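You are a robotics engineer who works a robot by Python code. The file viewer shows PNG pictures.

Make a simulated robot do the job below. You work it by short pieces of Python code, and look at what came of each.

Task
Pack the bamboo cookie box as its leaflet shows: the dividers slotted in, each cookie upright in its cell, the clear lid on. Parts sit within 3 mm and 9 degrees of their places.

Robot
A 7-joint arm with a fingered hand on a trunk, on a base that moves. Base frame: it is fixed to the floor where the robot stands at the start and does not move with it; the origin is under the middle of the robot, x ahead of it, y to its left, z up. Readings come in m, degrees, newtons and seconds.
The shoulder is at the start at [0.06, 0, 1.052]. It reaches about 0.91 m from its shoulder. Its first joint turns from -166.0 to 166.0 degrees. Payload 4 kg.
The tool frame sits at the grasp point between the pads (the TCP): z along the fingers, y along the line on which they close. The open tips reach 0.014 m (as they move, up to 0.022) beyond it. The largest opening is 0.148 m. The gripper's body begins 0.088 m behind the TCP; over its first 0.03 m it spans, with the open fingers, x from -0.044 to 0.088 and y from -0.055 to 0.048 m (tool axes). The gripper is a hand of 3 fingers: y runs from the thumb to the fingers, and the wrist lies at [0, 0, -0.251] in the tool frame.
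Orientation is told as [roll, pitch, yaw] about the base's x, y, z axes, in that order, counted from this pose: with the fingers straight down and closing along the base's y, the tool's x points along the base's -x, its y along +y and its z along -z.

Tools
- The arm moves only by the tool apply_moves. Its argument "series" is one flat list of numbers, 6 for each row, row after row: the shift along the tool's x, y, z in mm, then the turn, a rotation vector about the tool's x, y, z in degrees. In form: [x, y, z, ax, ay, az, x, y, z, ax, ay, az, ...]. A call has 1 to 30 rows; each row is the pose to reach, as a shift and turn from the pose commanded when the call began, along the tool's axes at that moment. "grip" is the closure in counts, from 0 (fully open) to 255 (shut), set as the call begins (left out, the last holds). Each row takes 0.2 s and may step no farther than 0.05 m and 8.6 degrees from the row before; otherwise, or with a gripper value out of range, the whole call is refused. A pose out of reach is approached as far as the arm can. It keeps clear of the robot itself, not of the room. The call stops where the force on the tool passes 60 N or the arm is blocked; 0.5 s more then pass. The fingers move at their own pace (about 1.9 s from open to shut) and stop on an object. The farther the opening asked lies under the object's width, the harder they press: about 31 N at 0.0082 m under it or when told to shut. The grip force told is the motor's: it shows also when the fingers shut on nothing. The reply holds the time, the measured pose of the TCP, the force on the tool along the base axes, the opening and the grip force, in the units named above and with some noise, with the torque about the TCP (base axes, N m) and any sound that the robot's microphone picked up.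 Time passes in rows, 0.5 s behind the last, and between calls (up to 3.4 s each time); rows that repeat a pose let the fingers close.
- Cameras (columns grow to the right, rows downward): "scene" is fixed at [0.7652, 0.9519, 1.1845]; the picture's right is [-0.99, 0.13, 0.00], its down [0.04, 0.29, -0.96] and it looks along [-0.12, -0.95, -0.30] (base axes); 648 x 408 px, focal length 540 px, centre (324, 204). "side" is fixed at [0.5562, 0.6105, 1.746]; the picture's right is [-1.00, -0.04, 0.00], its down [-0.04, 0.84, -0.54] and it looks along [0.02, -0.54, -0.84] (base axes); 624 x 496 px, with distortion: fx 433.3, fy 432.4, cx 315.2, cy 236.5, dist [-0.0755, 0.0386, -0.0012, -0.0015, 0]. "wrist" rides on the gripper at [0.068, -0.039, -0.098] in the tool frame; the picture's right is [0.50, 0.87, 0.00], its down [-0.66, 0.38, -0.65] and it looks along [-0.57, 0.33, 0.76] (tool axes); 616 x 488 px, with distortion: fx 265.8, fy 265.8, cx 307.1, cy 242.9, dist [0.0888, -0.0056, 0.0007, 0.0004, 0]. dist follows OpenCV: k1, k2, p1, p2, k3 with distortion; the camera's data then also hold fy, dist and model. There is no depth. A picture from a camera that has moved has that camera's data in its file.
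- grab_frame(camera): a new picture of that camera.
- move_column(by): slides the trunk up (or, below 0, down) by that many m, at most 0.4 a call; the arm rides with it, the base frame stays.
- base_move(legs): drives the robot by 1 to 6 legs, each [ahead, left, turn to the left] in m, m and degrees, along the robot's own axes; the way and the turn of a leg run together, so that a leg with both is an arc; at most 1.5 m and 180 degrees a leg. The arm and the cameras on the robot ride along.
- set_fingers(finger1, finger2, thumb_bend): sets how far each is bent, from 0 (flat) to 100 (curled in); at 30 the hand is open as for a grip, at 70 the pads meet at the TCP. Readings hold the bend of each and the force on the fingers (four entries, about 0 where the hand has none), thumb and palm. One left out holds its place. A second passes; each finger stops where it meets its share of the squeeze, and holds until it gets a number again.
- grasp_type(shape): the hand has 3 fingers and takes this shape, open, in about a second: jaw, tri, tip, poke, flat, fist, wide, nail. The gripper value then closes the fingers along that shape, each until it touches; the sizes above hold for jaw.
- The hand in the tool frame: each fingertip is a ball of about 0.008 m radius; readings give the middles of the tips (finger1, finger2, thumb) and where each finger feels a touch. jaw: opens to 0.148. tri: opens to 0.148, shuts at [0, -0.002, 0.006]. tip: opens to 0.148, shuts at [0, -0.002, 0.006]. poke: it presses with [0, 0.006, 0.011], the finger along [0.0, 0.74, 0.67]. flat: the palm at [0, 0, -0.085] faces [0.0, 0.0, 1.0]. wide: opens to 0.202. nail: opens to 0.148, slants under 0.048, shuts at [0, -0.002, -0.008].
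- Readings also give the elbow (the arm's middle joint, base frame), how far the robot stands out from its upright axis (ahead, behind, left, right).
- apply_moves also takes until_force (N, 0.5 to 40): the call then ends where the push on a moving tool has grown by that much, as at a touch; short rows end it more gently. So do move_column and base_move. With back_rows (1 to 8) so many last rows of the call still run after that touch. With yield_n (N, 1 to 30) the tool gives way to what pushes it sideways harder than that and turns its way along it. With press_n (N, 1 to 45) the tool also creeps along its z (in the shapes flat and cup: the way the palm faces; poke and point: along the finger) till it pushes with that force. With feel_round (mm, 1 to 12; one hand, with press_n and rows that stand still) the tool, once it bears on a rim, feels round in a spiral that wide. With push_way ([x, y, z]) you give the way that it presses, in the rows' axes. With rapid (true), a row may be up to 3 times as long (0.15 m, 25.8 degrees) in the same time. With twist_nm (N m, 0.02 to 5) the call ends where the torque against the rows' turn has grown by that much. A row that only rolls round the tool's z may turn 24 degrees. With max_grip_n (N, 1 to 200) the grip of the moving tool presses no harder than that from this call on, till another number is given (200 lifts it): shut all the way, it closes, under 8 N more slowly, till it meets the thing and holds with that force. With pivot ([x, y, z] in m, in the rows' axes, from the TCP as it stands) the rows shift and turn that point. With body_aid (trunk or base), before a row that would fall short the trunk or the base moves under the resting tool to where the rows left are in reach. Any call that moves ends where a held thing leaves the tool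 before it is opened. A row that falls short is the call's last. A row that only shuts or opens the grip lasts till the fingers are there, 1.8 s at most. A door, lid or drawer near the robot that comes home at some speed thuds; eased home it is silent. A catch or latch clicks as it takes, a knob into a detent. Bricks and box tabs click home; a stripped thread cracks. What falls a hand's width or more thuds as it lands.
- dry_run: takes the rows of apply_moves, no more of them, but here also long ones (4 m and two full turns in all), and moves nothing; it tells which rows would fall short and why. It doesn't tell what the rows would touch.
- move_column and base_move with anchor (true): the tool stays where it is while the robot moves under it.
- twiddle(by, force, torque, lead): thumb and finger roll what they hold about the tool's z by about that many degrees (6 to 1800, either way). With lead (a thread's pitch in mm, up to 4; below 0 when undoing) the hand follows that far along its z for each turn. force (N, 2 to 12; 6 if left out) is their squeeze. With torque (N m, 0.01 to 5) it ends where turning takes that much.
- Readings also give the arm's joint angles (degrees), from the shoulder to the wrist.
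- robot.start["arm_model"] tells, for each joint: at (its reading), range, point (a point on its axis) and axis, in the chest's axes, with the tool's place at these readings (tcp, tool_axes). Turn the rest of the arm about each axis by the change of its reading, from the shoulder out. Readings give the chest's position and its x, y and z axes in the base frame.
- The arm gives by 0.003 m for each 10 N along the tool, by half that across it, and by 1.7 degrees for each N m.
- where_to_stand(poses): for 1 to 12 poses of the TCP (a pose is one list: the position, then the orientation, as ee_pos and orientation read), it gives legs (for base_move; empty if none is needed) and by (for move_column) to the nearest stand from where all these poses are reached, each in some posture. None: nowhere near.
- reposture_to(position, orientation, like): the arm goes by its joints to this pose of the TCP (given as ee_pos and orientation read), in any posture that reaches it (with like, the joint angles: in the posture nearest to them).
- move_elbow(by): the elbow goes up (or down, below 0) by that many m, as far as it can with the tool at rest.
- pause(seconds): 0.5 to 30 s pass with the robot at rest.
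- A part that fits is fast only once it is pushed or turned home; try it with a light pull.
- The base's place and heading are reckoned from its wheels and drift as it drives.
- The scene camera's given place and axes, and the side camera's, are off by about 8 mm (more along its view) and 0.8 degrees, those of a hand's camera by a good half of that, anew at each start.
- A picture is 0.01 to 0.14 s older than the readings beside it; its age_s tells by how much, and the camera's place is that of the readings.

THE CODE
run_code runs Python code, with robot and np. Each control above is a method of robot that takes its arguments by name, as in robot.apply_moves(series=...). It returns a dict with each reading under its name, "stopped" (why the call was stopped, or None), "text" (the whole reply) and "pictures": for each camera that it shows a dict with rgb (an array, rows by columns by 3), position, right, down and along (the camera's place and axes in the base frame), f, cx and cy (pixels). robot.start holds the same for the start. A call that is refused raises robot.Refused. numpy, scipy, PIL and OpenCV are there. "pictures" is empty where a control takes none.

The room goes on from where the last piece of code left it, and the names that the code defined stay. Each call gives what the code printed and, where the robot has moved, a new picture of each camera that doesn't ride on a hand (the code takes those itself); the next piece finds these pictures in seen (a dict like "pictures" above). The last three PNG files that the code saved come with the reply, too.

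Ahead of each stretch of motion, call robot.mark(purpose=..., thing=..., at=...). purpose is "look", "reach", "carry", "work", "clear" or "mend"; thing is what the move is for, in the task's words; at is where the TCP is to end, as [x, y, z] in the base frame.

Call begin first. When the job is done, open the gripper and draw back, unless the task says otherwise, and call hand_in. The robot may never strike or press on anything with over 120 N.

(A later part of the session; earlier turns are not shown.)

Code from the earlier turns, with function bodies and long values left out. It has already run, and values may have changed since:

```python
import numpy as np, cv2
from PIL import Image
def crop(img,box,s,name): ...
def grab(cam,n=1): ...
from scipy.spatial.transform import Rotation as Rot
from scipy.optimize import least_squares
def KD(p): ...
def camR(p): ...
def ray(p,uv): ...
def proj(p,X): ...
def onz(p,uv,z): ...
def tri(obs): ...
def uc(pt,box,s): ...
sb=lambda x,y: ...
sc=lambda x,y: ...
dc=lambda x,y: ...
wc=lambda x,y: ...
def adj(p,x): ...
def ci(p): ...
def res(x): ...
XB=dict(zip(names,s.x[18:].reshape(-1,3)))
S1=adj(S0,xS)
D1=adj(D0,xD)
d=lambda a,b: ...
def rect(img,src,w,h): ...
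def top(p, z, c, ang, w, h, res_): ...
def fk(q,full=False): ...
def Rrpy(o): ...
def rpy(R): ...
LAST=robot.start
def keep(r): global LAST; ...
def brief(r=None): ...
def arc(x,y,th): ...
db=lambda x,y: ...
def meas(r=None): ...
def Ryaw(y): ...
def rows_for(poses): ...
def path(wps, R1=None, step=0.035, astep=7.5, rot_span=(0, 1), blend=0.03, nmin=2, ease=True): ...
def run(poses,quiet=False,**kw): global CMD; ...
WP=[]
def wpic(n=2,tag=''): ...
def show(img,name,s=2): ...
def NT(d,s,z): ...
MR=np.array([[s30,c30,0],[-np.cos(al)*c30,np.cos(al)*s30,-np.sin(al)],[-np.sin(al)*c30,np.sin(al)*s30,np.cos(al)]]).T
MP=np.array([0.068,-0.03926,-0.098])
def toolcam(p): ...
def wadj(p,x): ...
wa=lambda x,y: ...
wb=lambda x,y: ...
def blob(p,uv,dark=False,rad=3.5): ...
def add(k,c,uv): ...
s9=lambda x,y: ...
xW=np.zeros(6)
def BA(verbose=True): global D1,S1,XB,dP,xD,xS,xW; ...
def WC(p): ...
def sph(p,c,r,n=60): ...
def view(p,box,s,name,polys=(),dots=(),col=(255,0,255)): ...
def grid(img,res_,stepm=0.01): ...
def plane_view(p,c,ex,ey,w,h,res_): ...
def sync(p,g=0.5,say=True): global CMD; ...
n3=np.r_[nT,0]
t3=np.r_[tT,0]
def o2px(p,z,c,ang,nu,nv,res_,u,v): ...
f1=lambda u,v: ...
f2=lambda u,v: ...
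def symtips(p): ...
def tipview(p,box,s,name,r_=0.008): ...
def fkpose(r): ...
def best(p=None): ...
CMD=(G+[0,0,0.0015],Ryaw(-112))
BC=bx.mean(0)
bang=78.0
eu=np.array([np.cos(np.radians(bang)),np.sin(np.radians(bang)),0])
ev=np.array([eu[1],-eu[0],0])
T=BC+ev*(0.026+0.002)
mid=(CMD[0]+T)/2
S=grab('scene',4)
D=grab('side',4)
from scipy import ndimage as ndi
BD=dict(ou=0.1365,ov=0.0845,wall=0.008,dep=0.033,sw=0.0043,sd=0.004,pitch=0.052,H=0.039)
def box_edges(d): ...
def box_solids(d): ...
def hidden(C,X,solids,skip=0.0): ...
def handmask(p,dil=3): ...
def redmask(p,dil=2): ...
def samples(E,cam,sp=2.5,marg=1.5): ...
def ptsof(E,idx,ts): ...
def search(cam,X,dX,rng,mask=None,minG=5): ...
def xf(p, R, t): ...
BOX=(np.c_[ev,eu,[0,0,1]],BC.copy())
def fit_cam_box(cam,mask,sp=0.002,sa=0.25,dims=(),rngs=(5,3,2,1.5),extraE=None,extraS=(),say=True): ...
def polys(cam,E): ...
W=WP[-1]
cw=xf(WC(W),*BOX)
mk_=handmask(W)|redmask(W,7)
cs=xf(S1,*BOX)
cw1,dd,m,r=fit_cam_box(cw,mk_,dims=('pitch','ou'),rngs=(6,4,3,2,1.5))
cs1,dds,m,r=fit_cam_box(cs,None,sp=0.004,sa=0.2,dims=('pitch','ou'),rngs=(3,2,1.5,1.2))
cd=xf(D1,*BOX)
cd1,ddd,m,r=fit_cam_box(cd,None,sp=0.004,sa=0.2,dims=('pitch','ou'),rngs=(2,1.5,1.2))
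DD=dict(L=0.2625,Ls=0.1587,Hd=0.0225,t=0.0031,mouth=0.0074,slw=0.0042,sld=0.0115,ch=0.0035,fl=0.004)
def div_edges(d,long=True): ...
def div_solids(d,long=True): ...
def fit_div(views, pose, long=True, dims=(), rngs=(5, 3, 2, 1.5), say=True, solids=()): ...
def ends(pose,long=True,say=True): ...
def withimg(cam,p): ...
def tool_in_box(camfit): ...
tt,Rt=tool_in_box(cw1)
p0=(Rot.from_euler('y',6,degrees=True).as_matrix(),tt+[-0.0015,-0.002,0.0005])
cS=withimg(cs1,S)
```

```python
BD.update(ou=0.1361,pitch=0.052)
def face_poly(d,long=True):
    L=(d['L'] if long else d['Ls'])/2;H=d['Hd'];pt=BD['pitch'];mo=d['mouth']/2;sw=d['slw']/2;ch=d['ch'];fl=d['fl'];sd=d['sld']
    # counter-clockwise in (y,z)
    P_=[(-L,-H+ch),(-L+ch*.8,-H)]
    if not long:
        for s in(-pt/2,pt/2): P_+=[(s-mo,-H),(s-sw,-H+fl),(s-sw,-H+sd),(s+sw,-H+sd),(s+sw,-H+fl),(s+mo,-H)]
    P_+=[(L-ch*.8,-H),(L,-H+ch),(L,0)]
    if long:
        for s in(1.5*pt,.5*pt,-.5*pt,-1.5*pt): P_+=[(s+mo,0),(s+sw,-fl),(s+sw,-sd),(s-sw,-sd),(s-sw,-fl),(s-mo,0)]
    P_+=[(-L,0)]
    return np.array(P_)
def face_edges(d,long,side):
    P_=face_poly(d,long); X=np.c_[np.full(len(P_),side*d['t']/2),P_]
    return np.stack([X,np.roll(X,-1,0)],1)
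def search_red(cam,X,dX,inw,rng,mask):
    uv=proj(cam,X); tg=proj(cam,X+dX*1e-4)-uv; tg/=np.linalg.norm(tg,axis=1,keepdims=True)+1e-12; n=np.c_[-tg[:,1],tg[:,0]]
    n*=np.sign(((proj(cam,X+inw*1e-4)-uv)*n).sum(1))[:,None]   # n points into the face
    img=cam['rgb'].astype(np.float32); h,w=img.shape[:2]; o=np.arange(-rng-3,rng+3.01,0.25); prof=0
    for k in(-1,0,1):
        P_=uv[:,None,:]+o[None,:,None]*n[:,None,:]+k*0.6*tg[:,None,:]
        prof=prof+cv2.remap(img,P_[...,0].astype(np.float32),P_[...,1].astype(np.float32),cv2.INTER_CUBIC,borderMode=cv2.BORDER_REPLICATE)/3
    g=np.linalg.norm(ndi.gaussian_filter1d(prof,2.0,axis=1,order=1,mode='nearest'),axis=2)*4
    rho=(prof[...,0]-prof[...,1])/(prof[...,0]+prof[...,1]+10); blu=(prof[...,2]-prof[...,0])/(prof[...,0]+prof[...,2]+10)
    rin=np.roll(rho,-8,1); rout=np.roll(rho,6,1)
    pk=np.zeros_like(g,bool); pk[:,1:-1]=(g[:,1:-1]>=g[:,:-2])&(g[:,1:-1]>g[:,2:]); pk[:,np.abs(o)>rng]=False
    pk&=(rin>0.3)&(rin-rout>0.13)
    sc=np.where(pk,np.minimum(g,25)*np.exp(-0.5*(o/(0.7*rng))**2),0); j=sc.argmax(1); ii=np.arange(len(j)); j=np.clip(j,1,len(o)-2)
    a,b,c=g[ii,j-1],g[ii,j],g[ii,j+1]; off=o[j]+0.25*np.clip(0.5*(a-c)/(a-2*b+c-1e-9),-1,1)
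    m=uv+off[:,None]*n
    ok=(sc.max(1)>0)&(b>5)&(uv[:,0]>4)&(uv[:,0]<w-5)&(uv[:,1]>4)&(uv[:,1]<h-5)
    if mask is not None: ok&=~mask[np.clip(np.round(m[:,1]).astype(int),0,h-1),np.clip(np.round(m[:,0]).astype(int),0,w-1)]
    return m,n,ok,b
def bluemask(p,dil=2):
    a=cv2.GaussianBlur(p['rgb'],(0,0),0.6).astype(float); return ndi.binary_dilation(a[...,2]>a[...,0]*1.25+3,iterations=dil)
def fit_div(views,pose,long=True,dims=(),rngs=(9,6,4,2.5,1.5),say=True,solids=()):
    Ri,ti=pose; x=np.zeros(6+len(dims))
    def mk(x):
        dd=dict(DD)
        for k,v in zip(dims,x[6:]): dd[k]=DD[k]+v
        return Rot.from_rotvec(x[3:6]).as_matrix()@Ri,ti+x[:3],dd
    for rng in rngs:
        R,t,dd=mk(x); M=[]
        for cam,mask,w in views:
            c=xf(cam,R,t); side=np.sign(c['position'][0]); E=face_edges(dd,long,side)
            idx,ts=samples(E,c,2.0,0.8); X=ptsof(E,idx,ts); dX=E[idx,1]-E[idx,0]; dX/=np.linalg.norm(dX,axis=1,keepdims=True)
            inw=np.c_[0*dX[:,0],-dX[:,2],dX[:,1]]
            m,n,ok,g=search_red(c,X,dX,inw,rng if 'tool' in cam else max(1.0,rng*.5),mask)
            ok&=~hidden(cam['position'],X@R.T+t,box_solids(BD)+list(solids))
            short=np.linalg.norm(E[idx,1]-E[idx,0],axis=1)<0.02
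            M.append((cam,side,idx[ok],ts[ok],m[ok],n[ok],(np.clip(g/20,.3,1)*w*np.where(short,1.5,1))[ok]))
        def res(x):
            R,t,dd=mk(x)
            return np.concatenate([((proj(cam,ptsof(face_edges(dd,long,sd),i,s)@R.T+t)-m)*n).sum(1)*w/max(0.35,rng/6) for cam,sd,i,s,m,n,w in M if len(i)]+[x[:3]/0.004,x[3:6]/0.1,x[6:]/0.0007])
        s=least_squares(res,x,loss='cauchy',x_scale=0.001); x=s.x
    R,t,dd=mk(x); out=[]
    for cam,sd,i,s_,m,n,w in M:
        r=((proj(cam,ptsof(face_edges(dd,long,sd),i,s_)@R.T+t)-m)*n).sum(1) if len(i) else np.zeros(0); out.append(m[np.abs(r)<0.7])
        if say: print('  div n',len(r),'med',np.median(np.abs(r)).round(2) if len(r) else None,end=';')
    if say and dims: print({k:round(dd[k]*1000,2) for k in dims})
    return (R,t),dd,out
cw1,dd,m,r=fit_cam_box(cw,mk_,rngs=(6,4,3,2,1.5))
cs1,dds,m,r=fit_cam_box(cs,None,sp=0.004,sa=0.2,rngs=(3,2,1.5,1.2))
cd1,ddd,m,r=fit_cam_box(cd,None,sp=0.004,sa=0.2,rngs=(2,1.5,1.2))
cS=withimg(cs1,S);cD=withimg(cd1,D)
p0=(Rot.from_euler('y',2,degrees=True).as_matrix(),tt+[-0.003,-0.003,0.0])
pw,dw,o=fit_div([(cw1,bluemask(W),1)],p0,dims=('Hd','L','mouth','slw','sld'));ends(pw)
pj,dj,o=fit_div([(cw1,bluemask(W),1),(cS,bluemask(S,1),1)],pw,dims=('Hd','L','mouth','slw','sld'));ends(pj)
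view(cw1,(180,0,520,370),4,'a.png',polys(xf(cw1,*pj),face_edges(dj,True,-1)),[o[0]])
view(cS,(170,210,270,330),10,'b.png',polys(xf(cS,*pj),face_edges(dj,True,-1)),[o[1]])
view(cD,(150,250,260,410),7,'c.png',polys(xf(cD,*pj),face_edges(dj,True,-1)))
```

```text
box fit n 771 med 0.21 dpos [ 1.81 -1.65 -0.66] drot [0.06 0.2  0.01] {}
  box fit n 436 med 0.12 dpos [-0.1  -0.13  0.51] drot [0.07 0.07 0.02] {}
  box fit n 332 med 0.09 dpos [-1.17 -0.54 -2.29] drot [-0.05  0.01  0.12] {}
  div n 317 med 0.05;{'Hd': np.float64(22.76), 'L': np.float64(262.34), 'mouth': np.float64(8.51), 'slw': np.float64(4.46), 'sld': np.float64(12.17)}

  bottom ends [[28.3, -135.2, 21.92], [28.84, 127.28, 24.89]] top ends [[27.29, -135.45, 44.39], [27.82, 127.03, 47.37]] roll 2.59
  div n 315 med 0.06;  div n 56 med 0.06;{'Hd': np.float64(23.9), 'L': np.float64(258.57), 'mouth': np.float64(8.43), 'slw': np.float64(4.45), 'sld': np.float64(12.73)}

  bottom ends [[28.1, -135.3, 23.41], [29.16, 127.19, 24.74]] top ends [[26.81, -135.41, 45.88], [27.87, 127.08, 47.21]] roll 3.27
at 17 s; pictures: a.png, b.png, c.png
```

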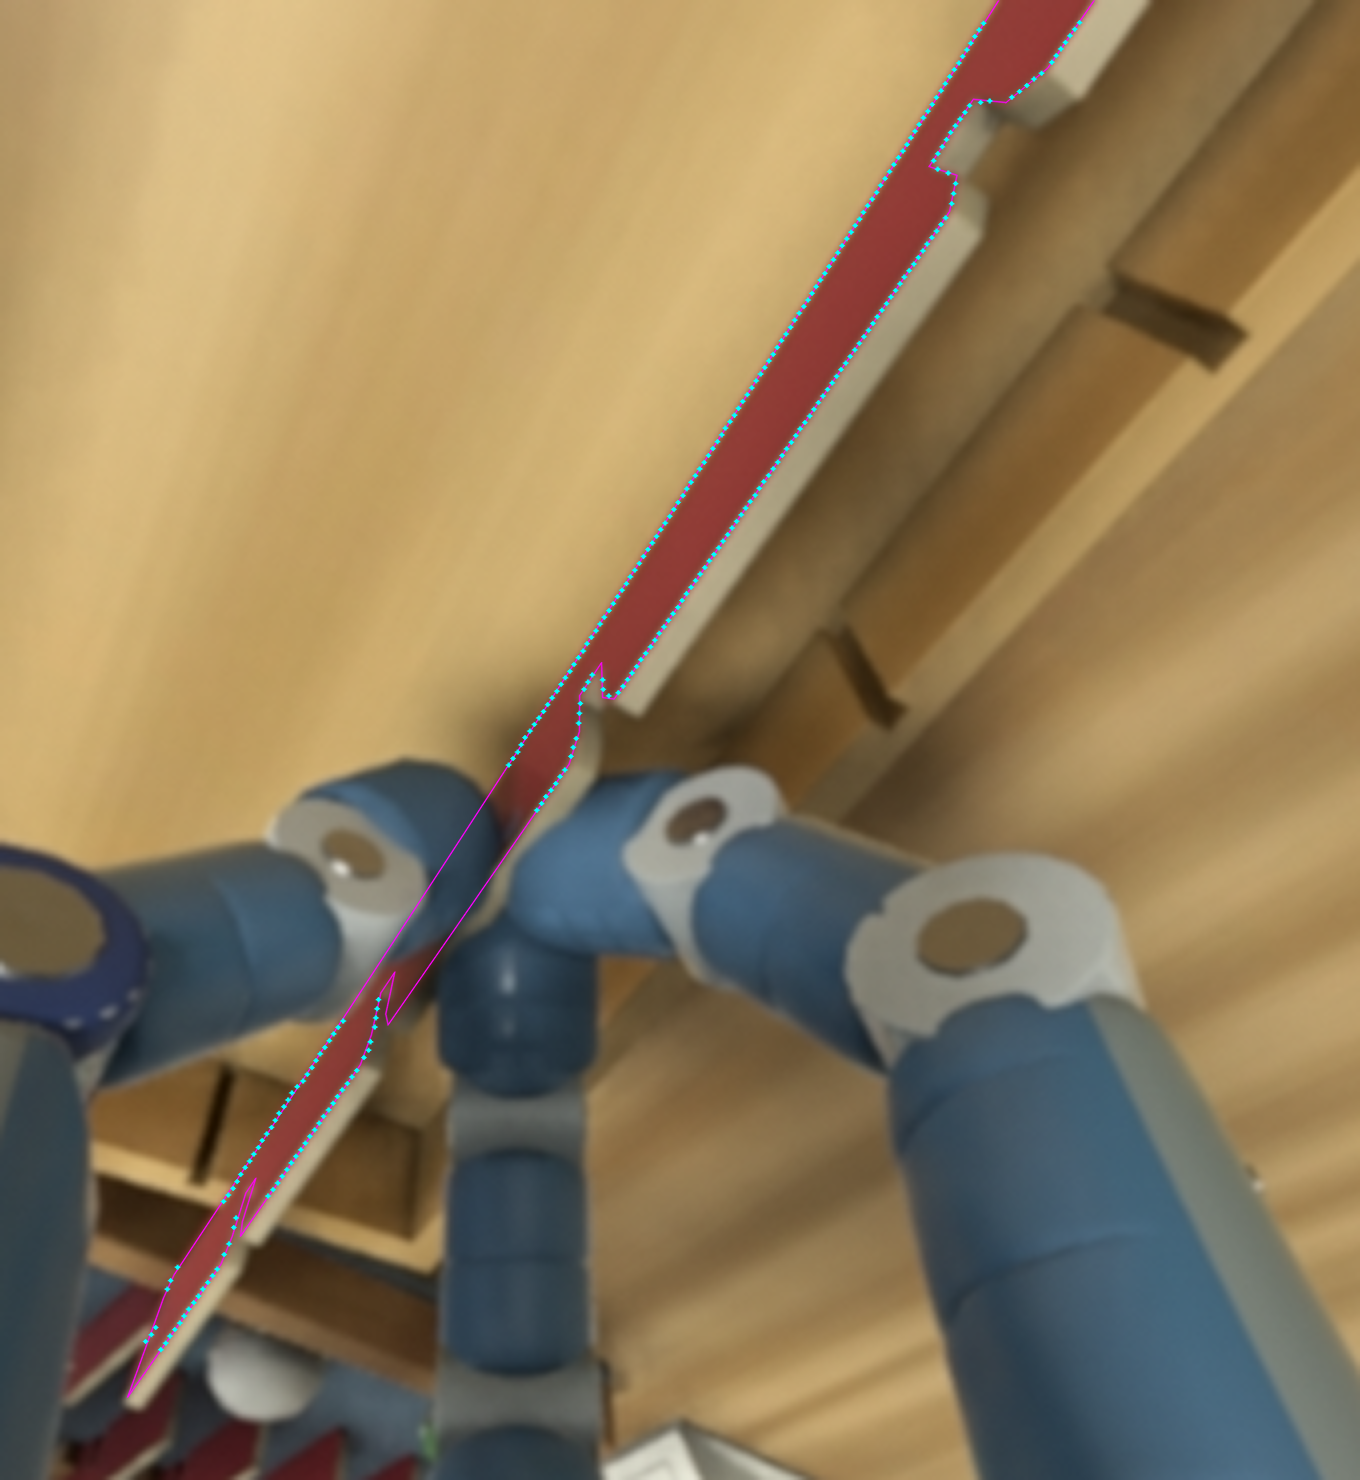

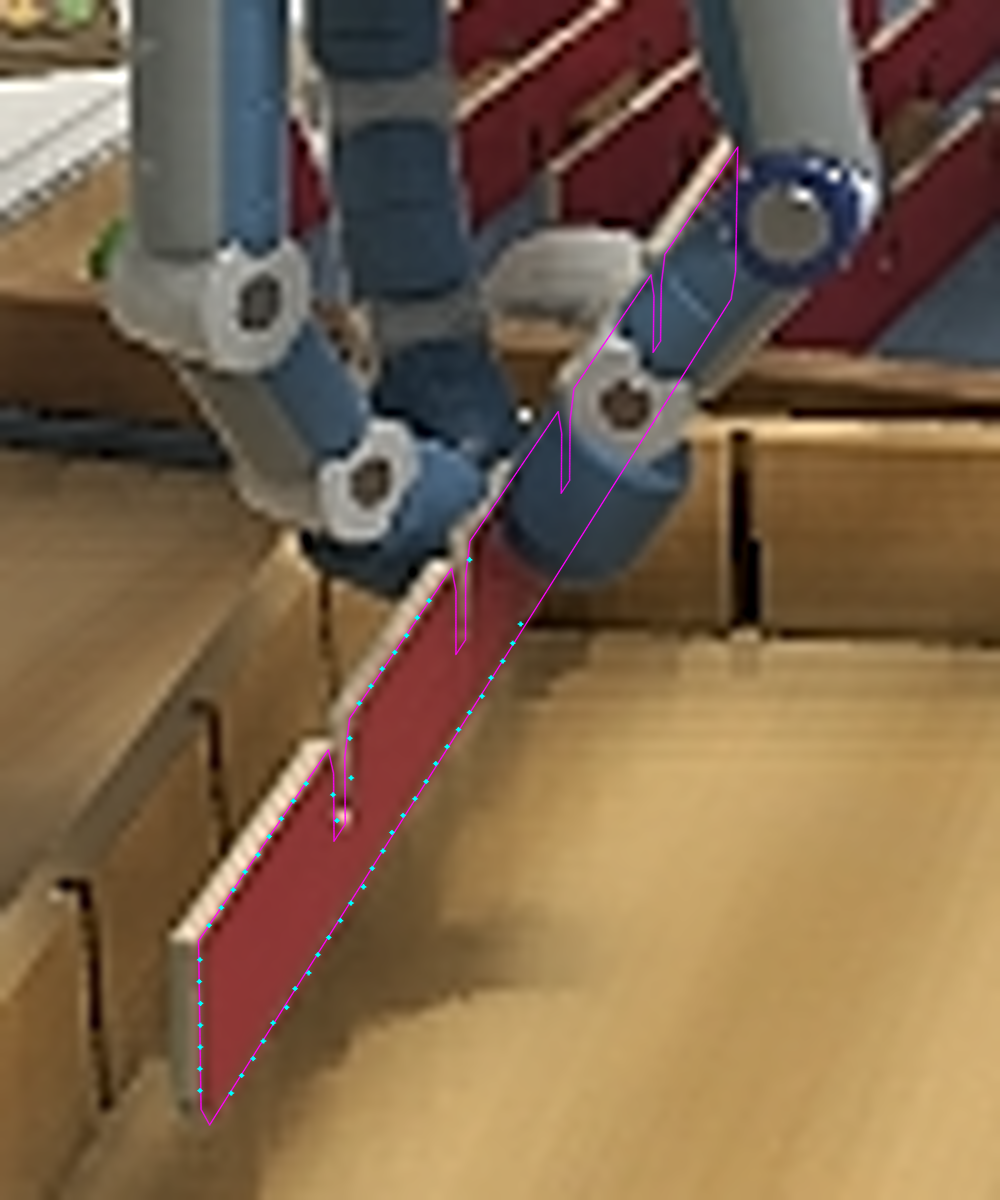

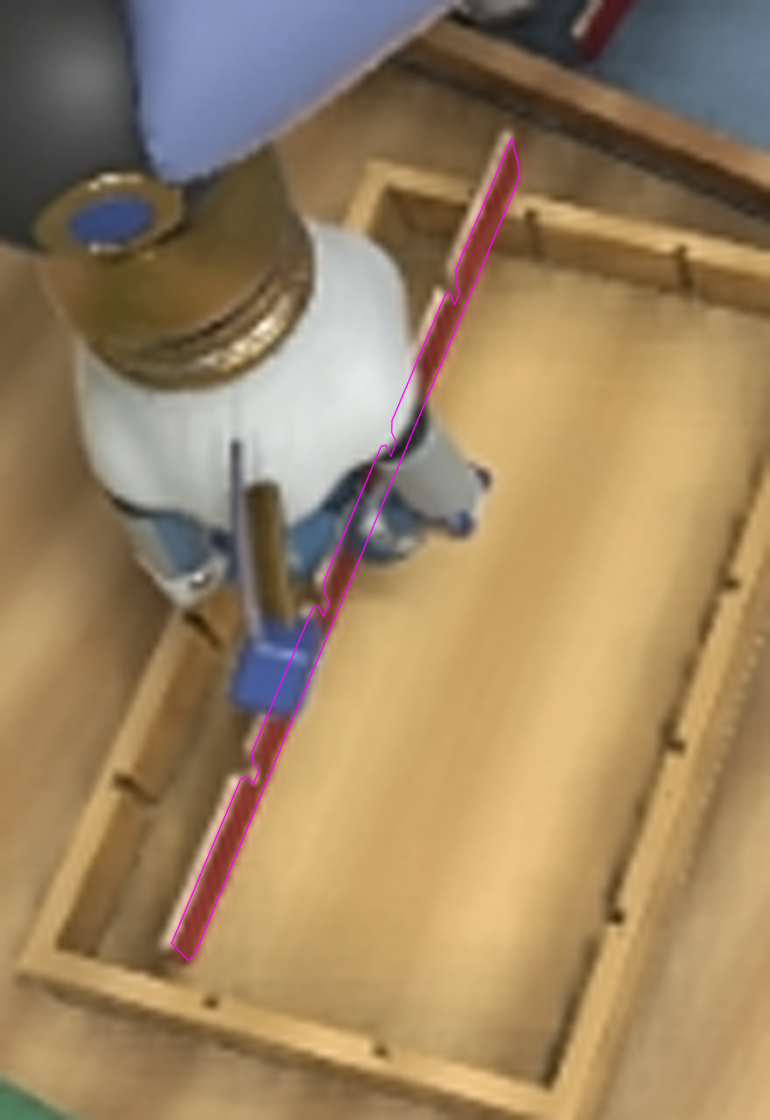

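```python
DD.update(L=0.2624,Ls=0.1584,Hd=0.023,mouth=0.0084,slw=0.0044,sld=0.012)
import types
_bs=box_solids
def rackpose(k):
    c=(XB[k+'far']+XB[k+'near'])/2; return (np.c_[n3,t3,[0,0,1]],c)
box_solids=lambda d:[]
for wi,k in [(1,'L2'),(2,'L2'),(4,'L2'),(1,'S1'),(1,'S2'),(2,'S1'),(4,'S1'),(6,'S1'),(6,'S2')]:
    p=WC(WP[wi]); lg=k[0]=='L'
    po,d_,o=fit_div([(p,None,1)],rackpose(k),lg,dims=('Hd','L' if lg else 'Ls','mouth','slw','sld','ch'),rngs=(5,4,2.5,1.5))
    R,t=po; print(wi,k,'roll',np.degrees(np.arcsin(R[2,0])).round(2),'pitch',np.degrees(np.arcsin(R[2,1])).round(2),np.round(t,4))
box_solids=_bs
```

```text
div n 235 med 0.04;{'Hd': np.float64(22.69), 'L': np.float64(262.44), 'mouth': np.float64(8.69), 'slw': np.float64(4.44), 'sld': np.float64(12.56), 'ch': np.float64(3.38)}
1 L2 roll 0.55 pitch 1.27 [ 0.7241 -0.0298  0.8509]
  div n 307 med 0.06;{'Hd': np.float64(23.25), 'L': np.float64(262.55), 'mouth': np.float64(8.42), 'slw': np.float64(4.57), 'sld': np.float64(12.4), 'ch': np.float64(3.51)}
2 L2 roll -0.01 pitch 0.1 [ 0.7248 -0.0307  0.8505]
  div n 331 med 0.05;{'Hd': np.float64(23.4), 'L': np.float64(262.2), 'mouth': np.float64(8.11), 'slw': np.float64(4.42), 'sld': np.float64(12.32), 'ch': np.float64(3.51)}
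4 L2 roll 0.41 pitch 0.51 [ 0.7237 -0.03    0.8494]
  div n 165 med 0.03;{'Hd': np.float64(23.12), 'Ls': np.float64(158.62), 'mouth': np.float64(8.62), 'slw': np.float64(4.66), 'sld': np.float64(12.1), 'ch': np.float64(3.89)}
1 S1 roll 0.58 pitch 0.41 [ 0.7551 -0.0427  0.8492]
  div n 161 med 0.03;{'Hd': np.float64(23.19), 'Ls': np.float64(158.51), 'mouth': np.float64(8.48), 'slw': np.float64(4.54), 'sld': np.float64(11.82), 'ch': np.float64(3.9)}
1 S2 roll 0.63 pitch 0.55 [ 0.7828 -0.0541  0.8495]
  div n 216 med 0.04;{'Hd': np.float64(23.36), 'Ls': np.float64(158.42), 'mouth': np.float64(8.39), 'slw': np.float64(4.17), 'sld': np.float64(12.0), 'ch': np.float64(3.72)}
2 S1 roll 0.18 pitch 0.07 [ 0.7552 -0.043   0.851 ]
  div n 265 med 0.05;{'Hd': np.float64(23.44), 'Ls': np.float64(158.47), 'mouth': np.float64(8.26), 'slw': np.float64(4.33), 'sld': np.float64(12.0), 'ch': np.float64(3.8)}
4 S1 roll 0.09 pitch 0.17 [ 0.7547 -0.0423  0.8489]
  div n 163 med 0.04;{'Hd': np.float64(22.98), 'Ls': np.float64(158.4), 'mouth': np.float64(8.18), 'slw': np.float64(4.78), 'sld': np.float64(12.05), 'ch': np.float64(3.63)}
6 S1 roll 0.04 pitch -0.32 [ 0.7542 -0.0431  0.851 ]
  div n 177 med 0.05;{'Hd': np.float64(23.31), 'Ls': np.float64(158.51), 'mouth': np.float64(8.75), 'slw': np.float64(4.15), 'sld': np.float64(11.86), 'ch': np.float64(3.6)}
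6 S2 roll 0.37 pitch 0.16 [ 0.7822 -0.0547  0.8506]
at 17 s; pictures: none, as the robot has not moved
```

```python
DD.update(L=0.2624,Ls=0.1585,Hd=0.0233,mouth=0.0084,slw=0.0044,sld=0.0121,ch=0.0037)
box_solids=lambda d:[]
for wi,k in [(2,'L2'),(4,'L2'),(4,'S1')]:
    p=WC(WP[wi]); lg=k[0]=='L'
    po,d_,o=fit_div([(p,None,1)],rackpose(k),lg,rngs=(5,4,2.5,1.5),say=False)
    c=xf(p,*po); ys=np.linspace(0.035,0.07,15); X=np.c_[0*ys+DD['t']/2,ys,0*ys]
    m,n,ok,g=search(c,X,np.tile([0,1.,0],(15,1)),2.5); print(np.round((onz(c,m,0)[:,0].mean()+DD['t']/2)*1000,2),onz(c,m,0)[:,0].std()*1000)
box_solids=_bs
pw,dw,o=fit_div([(cw1,bluemask(W),1)],pw);ends(pw)
pj,dj,o=fit_div([(cw1,bluemask(W),1),(cS,bluemask(S,1),1),(cD,bluemask(D,1),1)],pw);ends(pj)
ps,dj,o2=fit_div([(cS,bluemask(S,1),1),(cD,bluemask(D,1),1)],pw,rngs=(3,2,2));ends(ps)
view(cS,(170,210,270,330),10,'b.png',polys(xf(cS,*pw),face_edges(dj,True,-1)))
view(cD,(150,250,260,410),7,'c.png',polys(xf(cD,*pw),face_edges(dj,True,-1))+polys(cD,box_edges(BD)))
```

```text
3.25 0.02461491250053373
3.18 0.01809072183539436
3.27 0.22308055561740617
  div n 318 med 0.06;
  bottom ends [[28.37, -135.17, 21.44], [29.01, 127.22, 24.04]] top ends [[27.19, -135.39, 44.71], [27.83, 126.99, 47.3]] roll 2.91
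  div n 320 med 0.06;  div n 57 med 0.11;  div n 61 med 0.17;
  bottom ends [[28.23, -135.22, 21.96], [29.02, 127.17, 23.99]] top ends [[27.04, -135.4, 45.23], [27.83, 126.99, 47.26]] roll 2.93
  div n 58 med 0.09;  div n 60 med 0.13;
  bottom ends [[28.21, -134.0, 22.4], [28.06, 128.38, 25.39]] top ends [[26.9, -134.27, 45.66], [26.75, 128.11, 48.65]] roll 3.23
at 17 s; pictures: b.png, c.png
```

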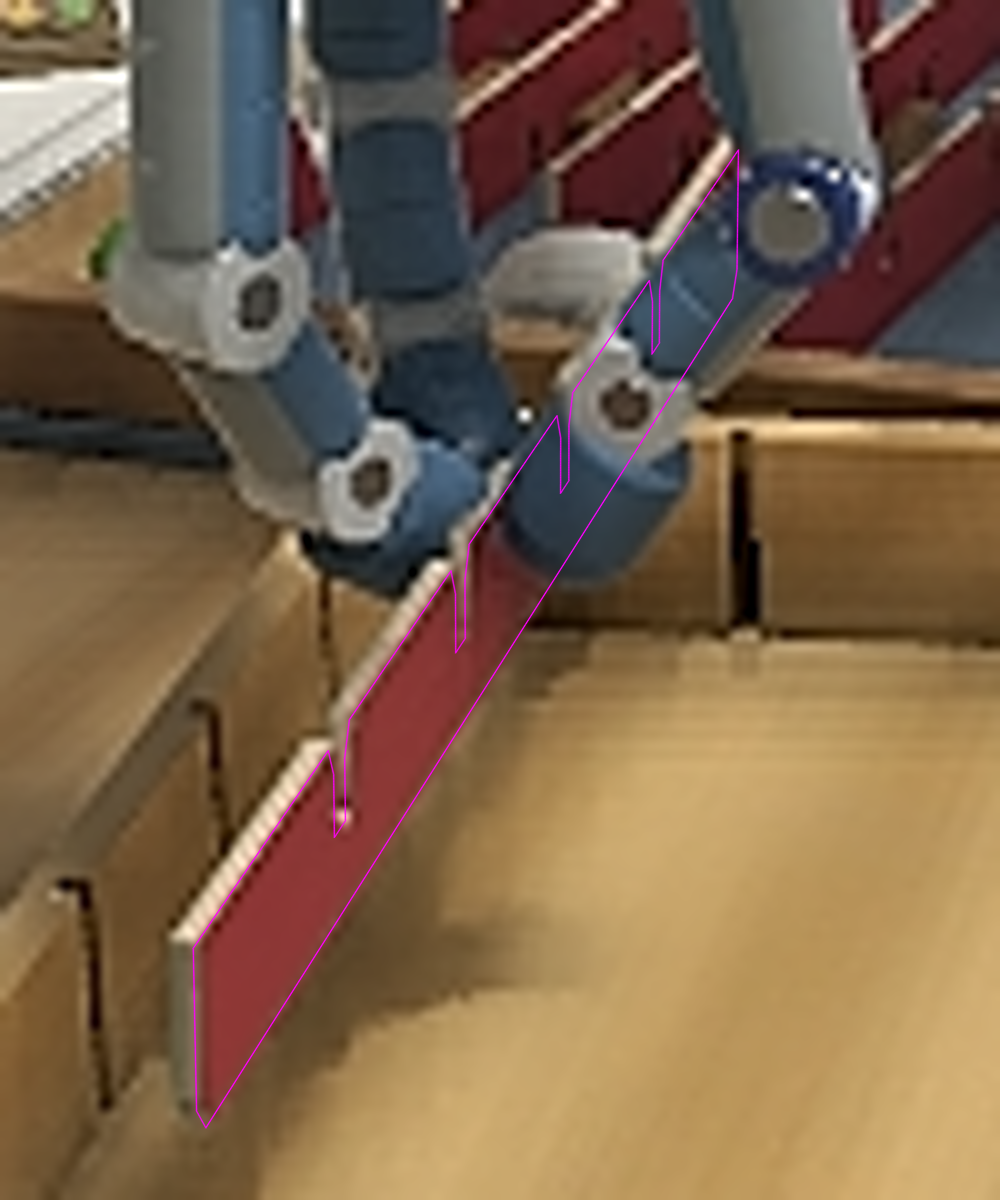

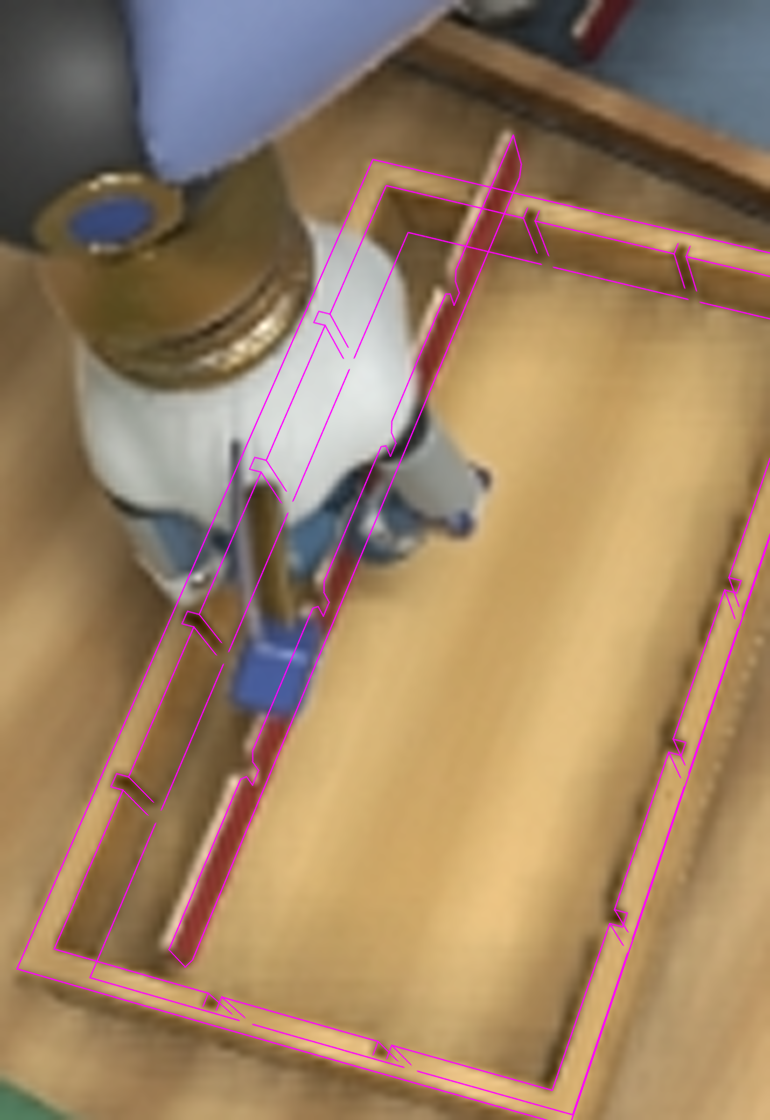

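```python
DD.update(t=0.0032)
PLACED=[]   # (pose,long) of dividers in the box
def placed_solids():
    out=[]
    for (R,t),lg in PLACED:
        lo,hi=div_solids(DD,lg)[0]; X=np.array([lo,hi])@R.T+t; out.append((X.min(0),X.max(0)))
    return out
def measure(guess_in_tool,long=True,save=True,rng0=9,wS=1.0,tag='m'):
    global MW,MS,MD,MP_,MT
    W=wpic(3,tag);S=grab('scene',3);D=grab('side',3)
    c=xf(WC(W),*BOX); mk=handmask(W)|redmask(W,7)
    c,_,m,r=fit_cam_box(c,mk,rngs=(6,4,3,2,1.5),extraS=placed_solids())
    tt,Rt=tool_in_box(c); Rg,tg_=guess_in_tool; p0=(Rt@Rg,Rt@tg_+tt)
    cS=withimg(cs1,S);cD=withimg(cd1,D); sol=placed_solids()
    pw,_,o=fit_div([(c,bluemask(W),1)],p0,long,rngs=(rng0,6,4,2.5,1.5),solids=sol); ends(pw,long)
    ps,_,o2=fit_div([(cS,bluemask(S,1),1),(cD,bluemask(D,1),1)],pw,long,rngs=(3,2,2),solids=sol); ends(ps,long)
    MW,MS,MD,MP_,MT=c,cS,cD,pw,(tt,Rt)
    print('  tool in box',np.round(tt*1000,1),'div in tool',np.round(Rt.T@(pw[1]-tt)*1000,1))
    if save:
        sd=lambda cam:np.sign(xf(cam,*pw)['position'][0])
        view(c,(0,0,616,400),2.5,'a.png',polys(xf(c,*pw),face_edges(DD,long,sd(c))),[m[np.abs(r)<0.7][::2]])
        view(cS,(130,215,330,385),6,'b.png',polys(xf(cS,*pw),face_edges(DD,long,sd(cS))))
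    return pw,(Rt.T@pw[0],Rt.T@(pw[1]-tt))
tt,Rt=tool_in_box(cw1); INH=(Rt.T@pw[0],Rt.T@(pw[1]-tt))
pw,INH=measure(INH,save=False); print(toolcam(WP[-1]),toolcam(WP[-2])[0])
```

```text
box fit n 770 med 0.22 dpos [ 1.82 -1.64 -0.66] drot [0.06 0.21 0.01] {}
  div n 319 med 0.06;
  bottom ends [[28.25, -135.21, 22.01], [29.16, 127.18, 23.73]] top ends [[27.07, -135.36, 45.28], [27.99, 127.04, 47.0]] roll 2.89
  div n 58 med 0.1;  div n 60 med 0.13;
  bottom ends [[28.58, -133.92, 21.74], [28.11, 128.45, 25.46]] top ends [[27.25, -134.26, 45.0], [26.77, 128.12, 48.72]] roll 3.28
  tool in box [29.5 -0.3 48.1] div in tool [-3.9 -2.   1.9]
(array([0.8066676 , 0.29064577, 0.90660771]), array([[ 2.06677822e-01,  9.78408617e-01, -9.24796892e-04],
       [ 9.78408786e-01, -2.06676973e-01,  9.35794954e-04],
       [ 7.24455624e-04, -1.09823747e-03, -9.99999135e-01]])) [0.8066676  0.29064577 0.90660771]
at 17 s; pictures: none, as the robot has not moved
```

```python
def pose_from(bf,bn,roll,long=True):
    # divider pose from its two bottom ends (mm) and its roll
    bf,bn=np.array(bf)/1000,np.array(bn)/1000; y=bn-bf; y/=np.linalg.norm(y)
    x=np.cross(y,[0,0,1.]); x/=np.linalg.norm(x); z=np.cross(x,y); a=np.radians(roll)
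    x,z=x*np.cos(a)+z*np.sin(a),z*np.cos(a)-x*np.sin(a)
    return np.c_[x,y,z],(bf+bn)/2+z*DD['Hd']
def moved(cur,des,C=None):
    # tool command that takes the held part from pose cur to pose des (box frame)
    Rb,tb=BOX; C=C or CMD; dR=Rb@des[0]@cur[0].T@Rb.T
    return dR@(C[0]-(Rb@cur[1]+tb))+Rb@des[1]+tb,dR@C[1]
cur=pose_from([28.3,-135.0,21.9],[28.7,127.4,24.5],3.0); ends(cur)
des=pose_from([26,-131.2,2.5],[26,131.2,4.0],0.5)
p,R=moved(cur,des); print(p,rpy(R))
run(path([p],R,step=0.008))
pw,INH=measure(INH)
```

```text
bottom ends [[28.3, -134.99, 21.9], [28.7, 127.39, 24.5]] top ends [[27.08, -135.22, 45.17], [27.48, 127.16, 47.77]] roll 3.0
[0.80579691 0.29355851 0.88503302] [  -2.50034305   -0.23582211 -101.88797887]
t 18.1 pos [0.8074, 0.2919, 0.8859] ori [-2.4, -0.3, -102.0] F [0.7, 0.2, -0.7] M [0.0, 0.03, -0.01] w 0.0082 gf 10.3 stop None
  | ['touch: [-, -, [0.0004, -0.0052, 0.0057]]', "joints allow a turn about the tool's z of: [160.0, -240.0]"]
  box fit n 879 med 0.21 dpos [ 2.31 -1.04  0.24] drot [0.1  0.09 0.04] {}
  div n 322 med 0.07;
  bottom ends [[25.63, -132.54, 3.71], [26.5, 129.85, 3.4]] top ends [[25.31, -132.52, 27.01], [26.18, 129.88, 26.7]] roll 0.78
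  div n 57 med 0.08;  div n 71 med 0.1;
  bottom ends [[25.82, -132.15, 3.88], [25.66, 130.25, 4.99]] top ends [[25.45, -132.24, 27.18], [25.29, 130.15, 28.29]] roll 0.91
  tool in box [27.9  2.5 28.4] div in tool [-3.9 -2.   1.7]
at 18 s; pictures: scene, side, a.png, b.png
```

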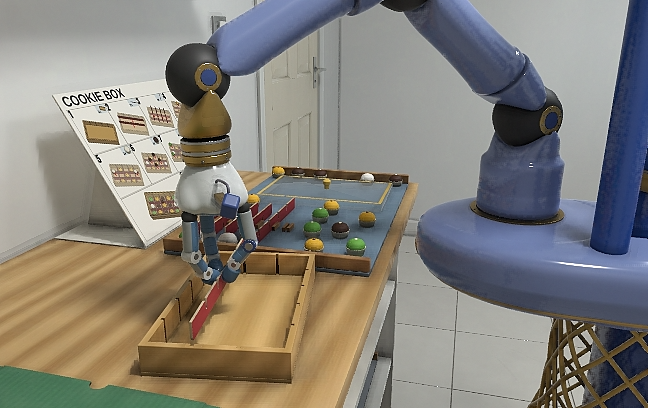

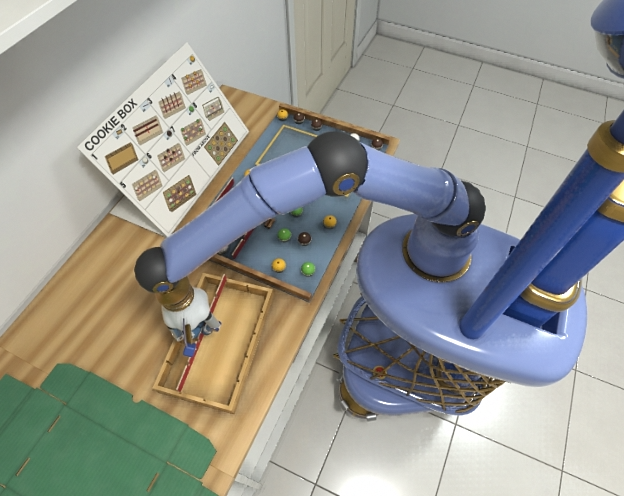

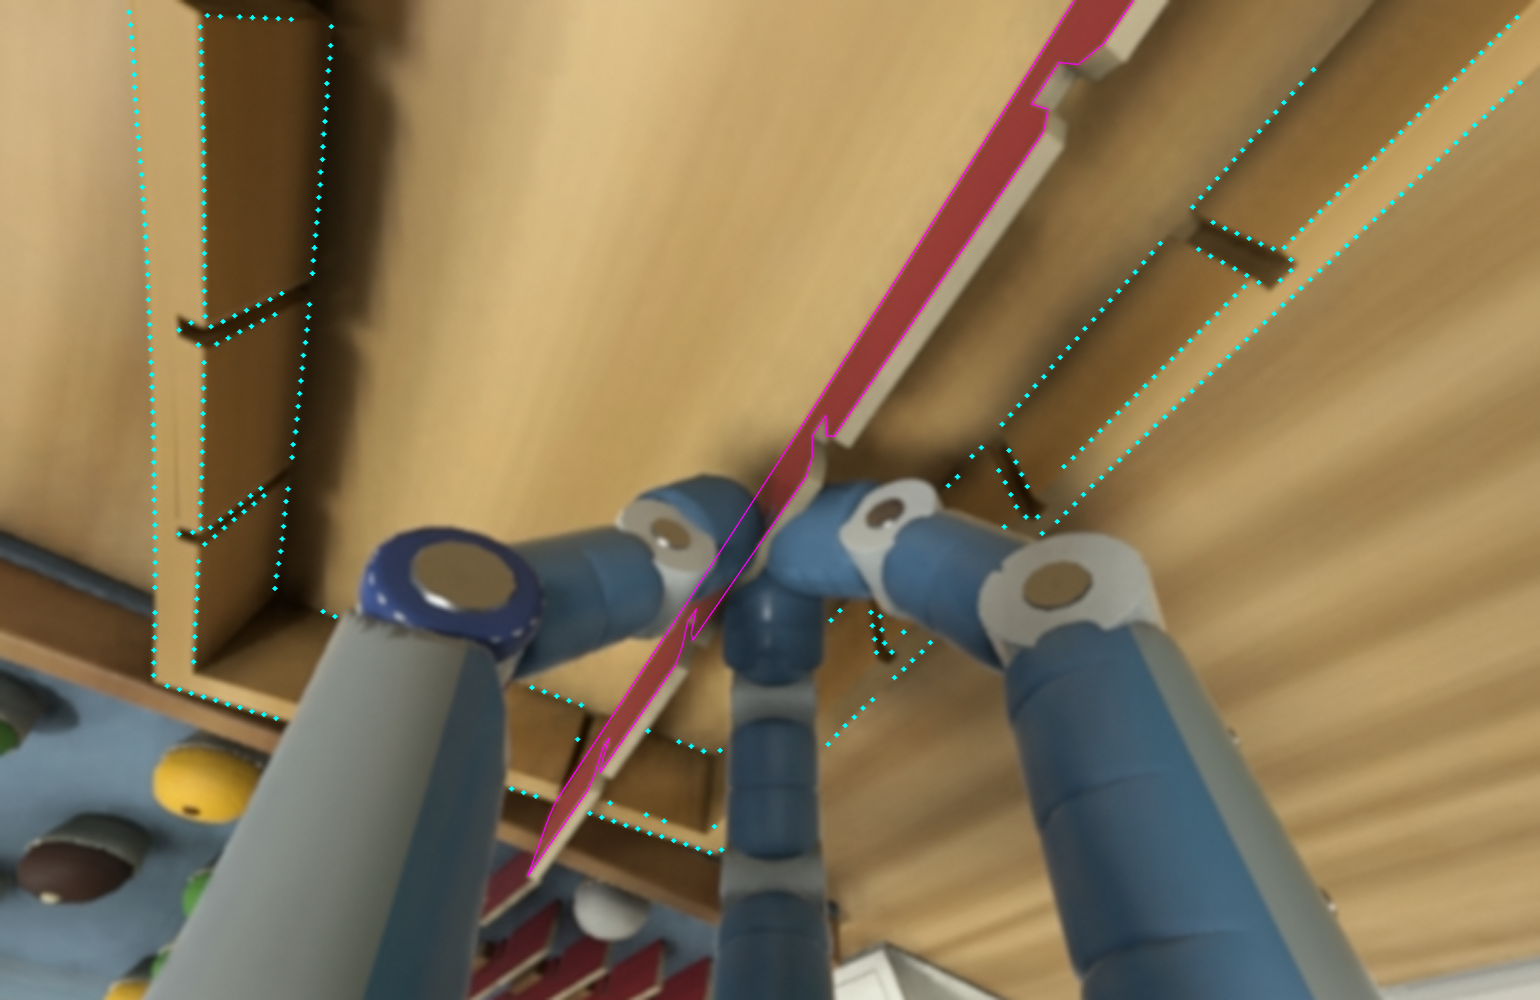

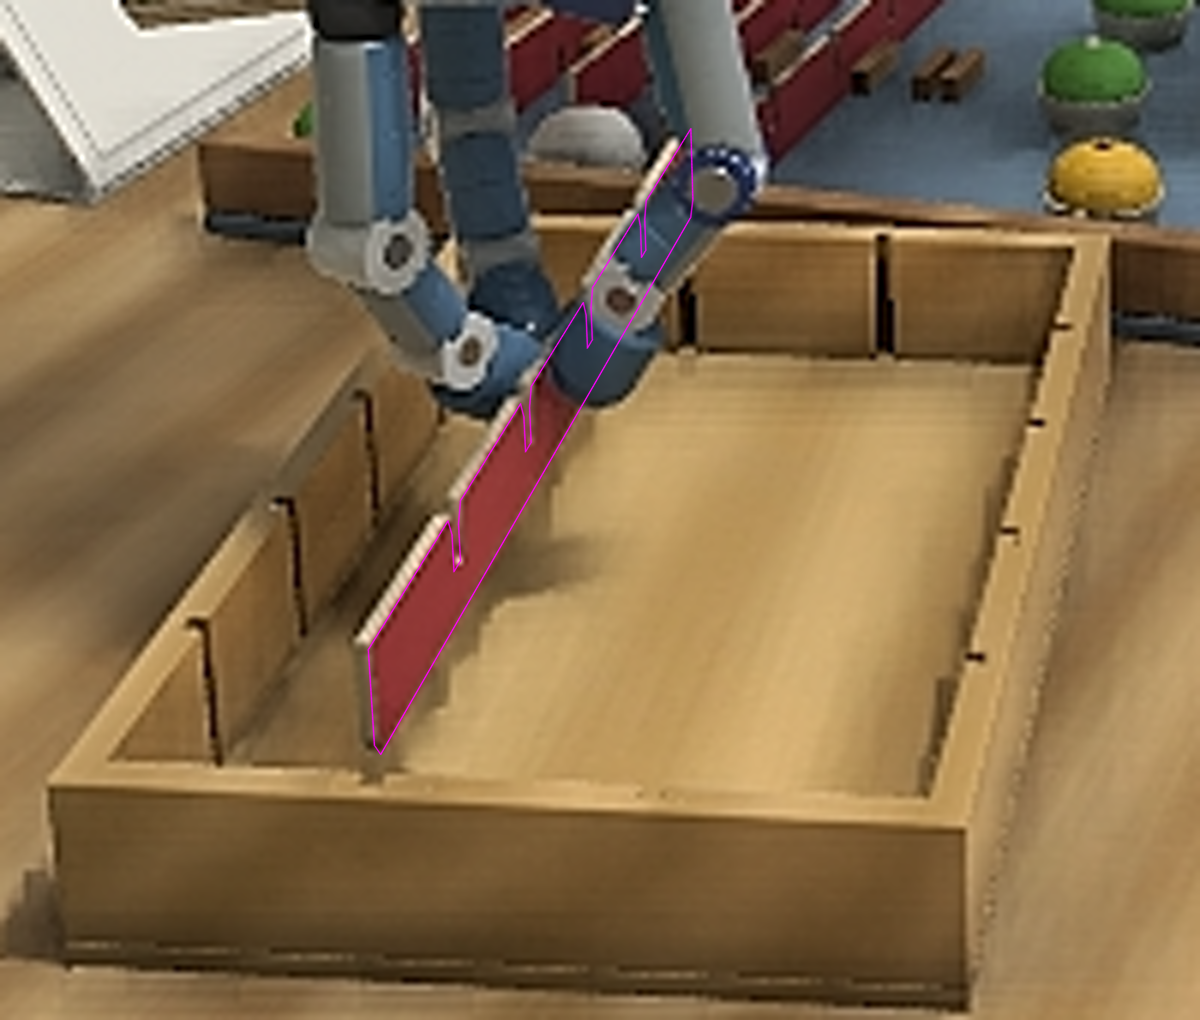

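```python
def bvec(x,y,z): return BOX[0]@np.array([x,y,z])/1000
P0=CMD[0].copy();Rc=CMD[1]
robot.mark(purpose='work',thing='long divider',at=(P0+bvec(0,1,-37)).tolist())
run([(P0+bvec(0.15,1.1,-1.5),Rc),(P0+bvec(0.15,1.1,-4),Rc),(P0+bvec(0.15,1.1,-7),Rc),(P0+bvec(0.15,1.1,-10),Rc)],until_force=4)
pw,INH=measure(INH)
```

```text
t 19.6 pos [0.8062, 0.2943, 0.8761] ori [-2.4, -0.3, -102.0] F [0.0, -0.1, -0.7] M [-0.04, 0.0, 0.01] w 0.0082 gf 10.4 stop None
  | ['touch: [-, -, [0.0002, -0.0049, 0.0041]]', "joints allow a turn about the tool's z of: [160.0, -240.0]"]
  box fit n 905 med 0.21 dpos [ 1.08 -1.82  0.16] drot [0.04 0.1  0.11] {}
  div n 310 med 0.07;
  bottom ends [[25.56, -131.15, -6.45], [25.99, 131.25, -6.95]] top ends [[25.11, -131.1, 16.84], [25.55, 131.3, 16.34]] roll 1.1
  div n 58 med 0.12;  div n 65 med 0.08;
  bottom ends [[26.94, -129.72, -9.38], [25.14, 132.64, -4.87]] top ends [[26.31, -130.12, 13.91], [24.51, 132.23, 18.42]] roll 1.55
  tool in box [27.4  4.  18.2] div in tool [-3.8 -2.   1.7]
at 20 s; pictures: scene, side, a.png, b.png
```

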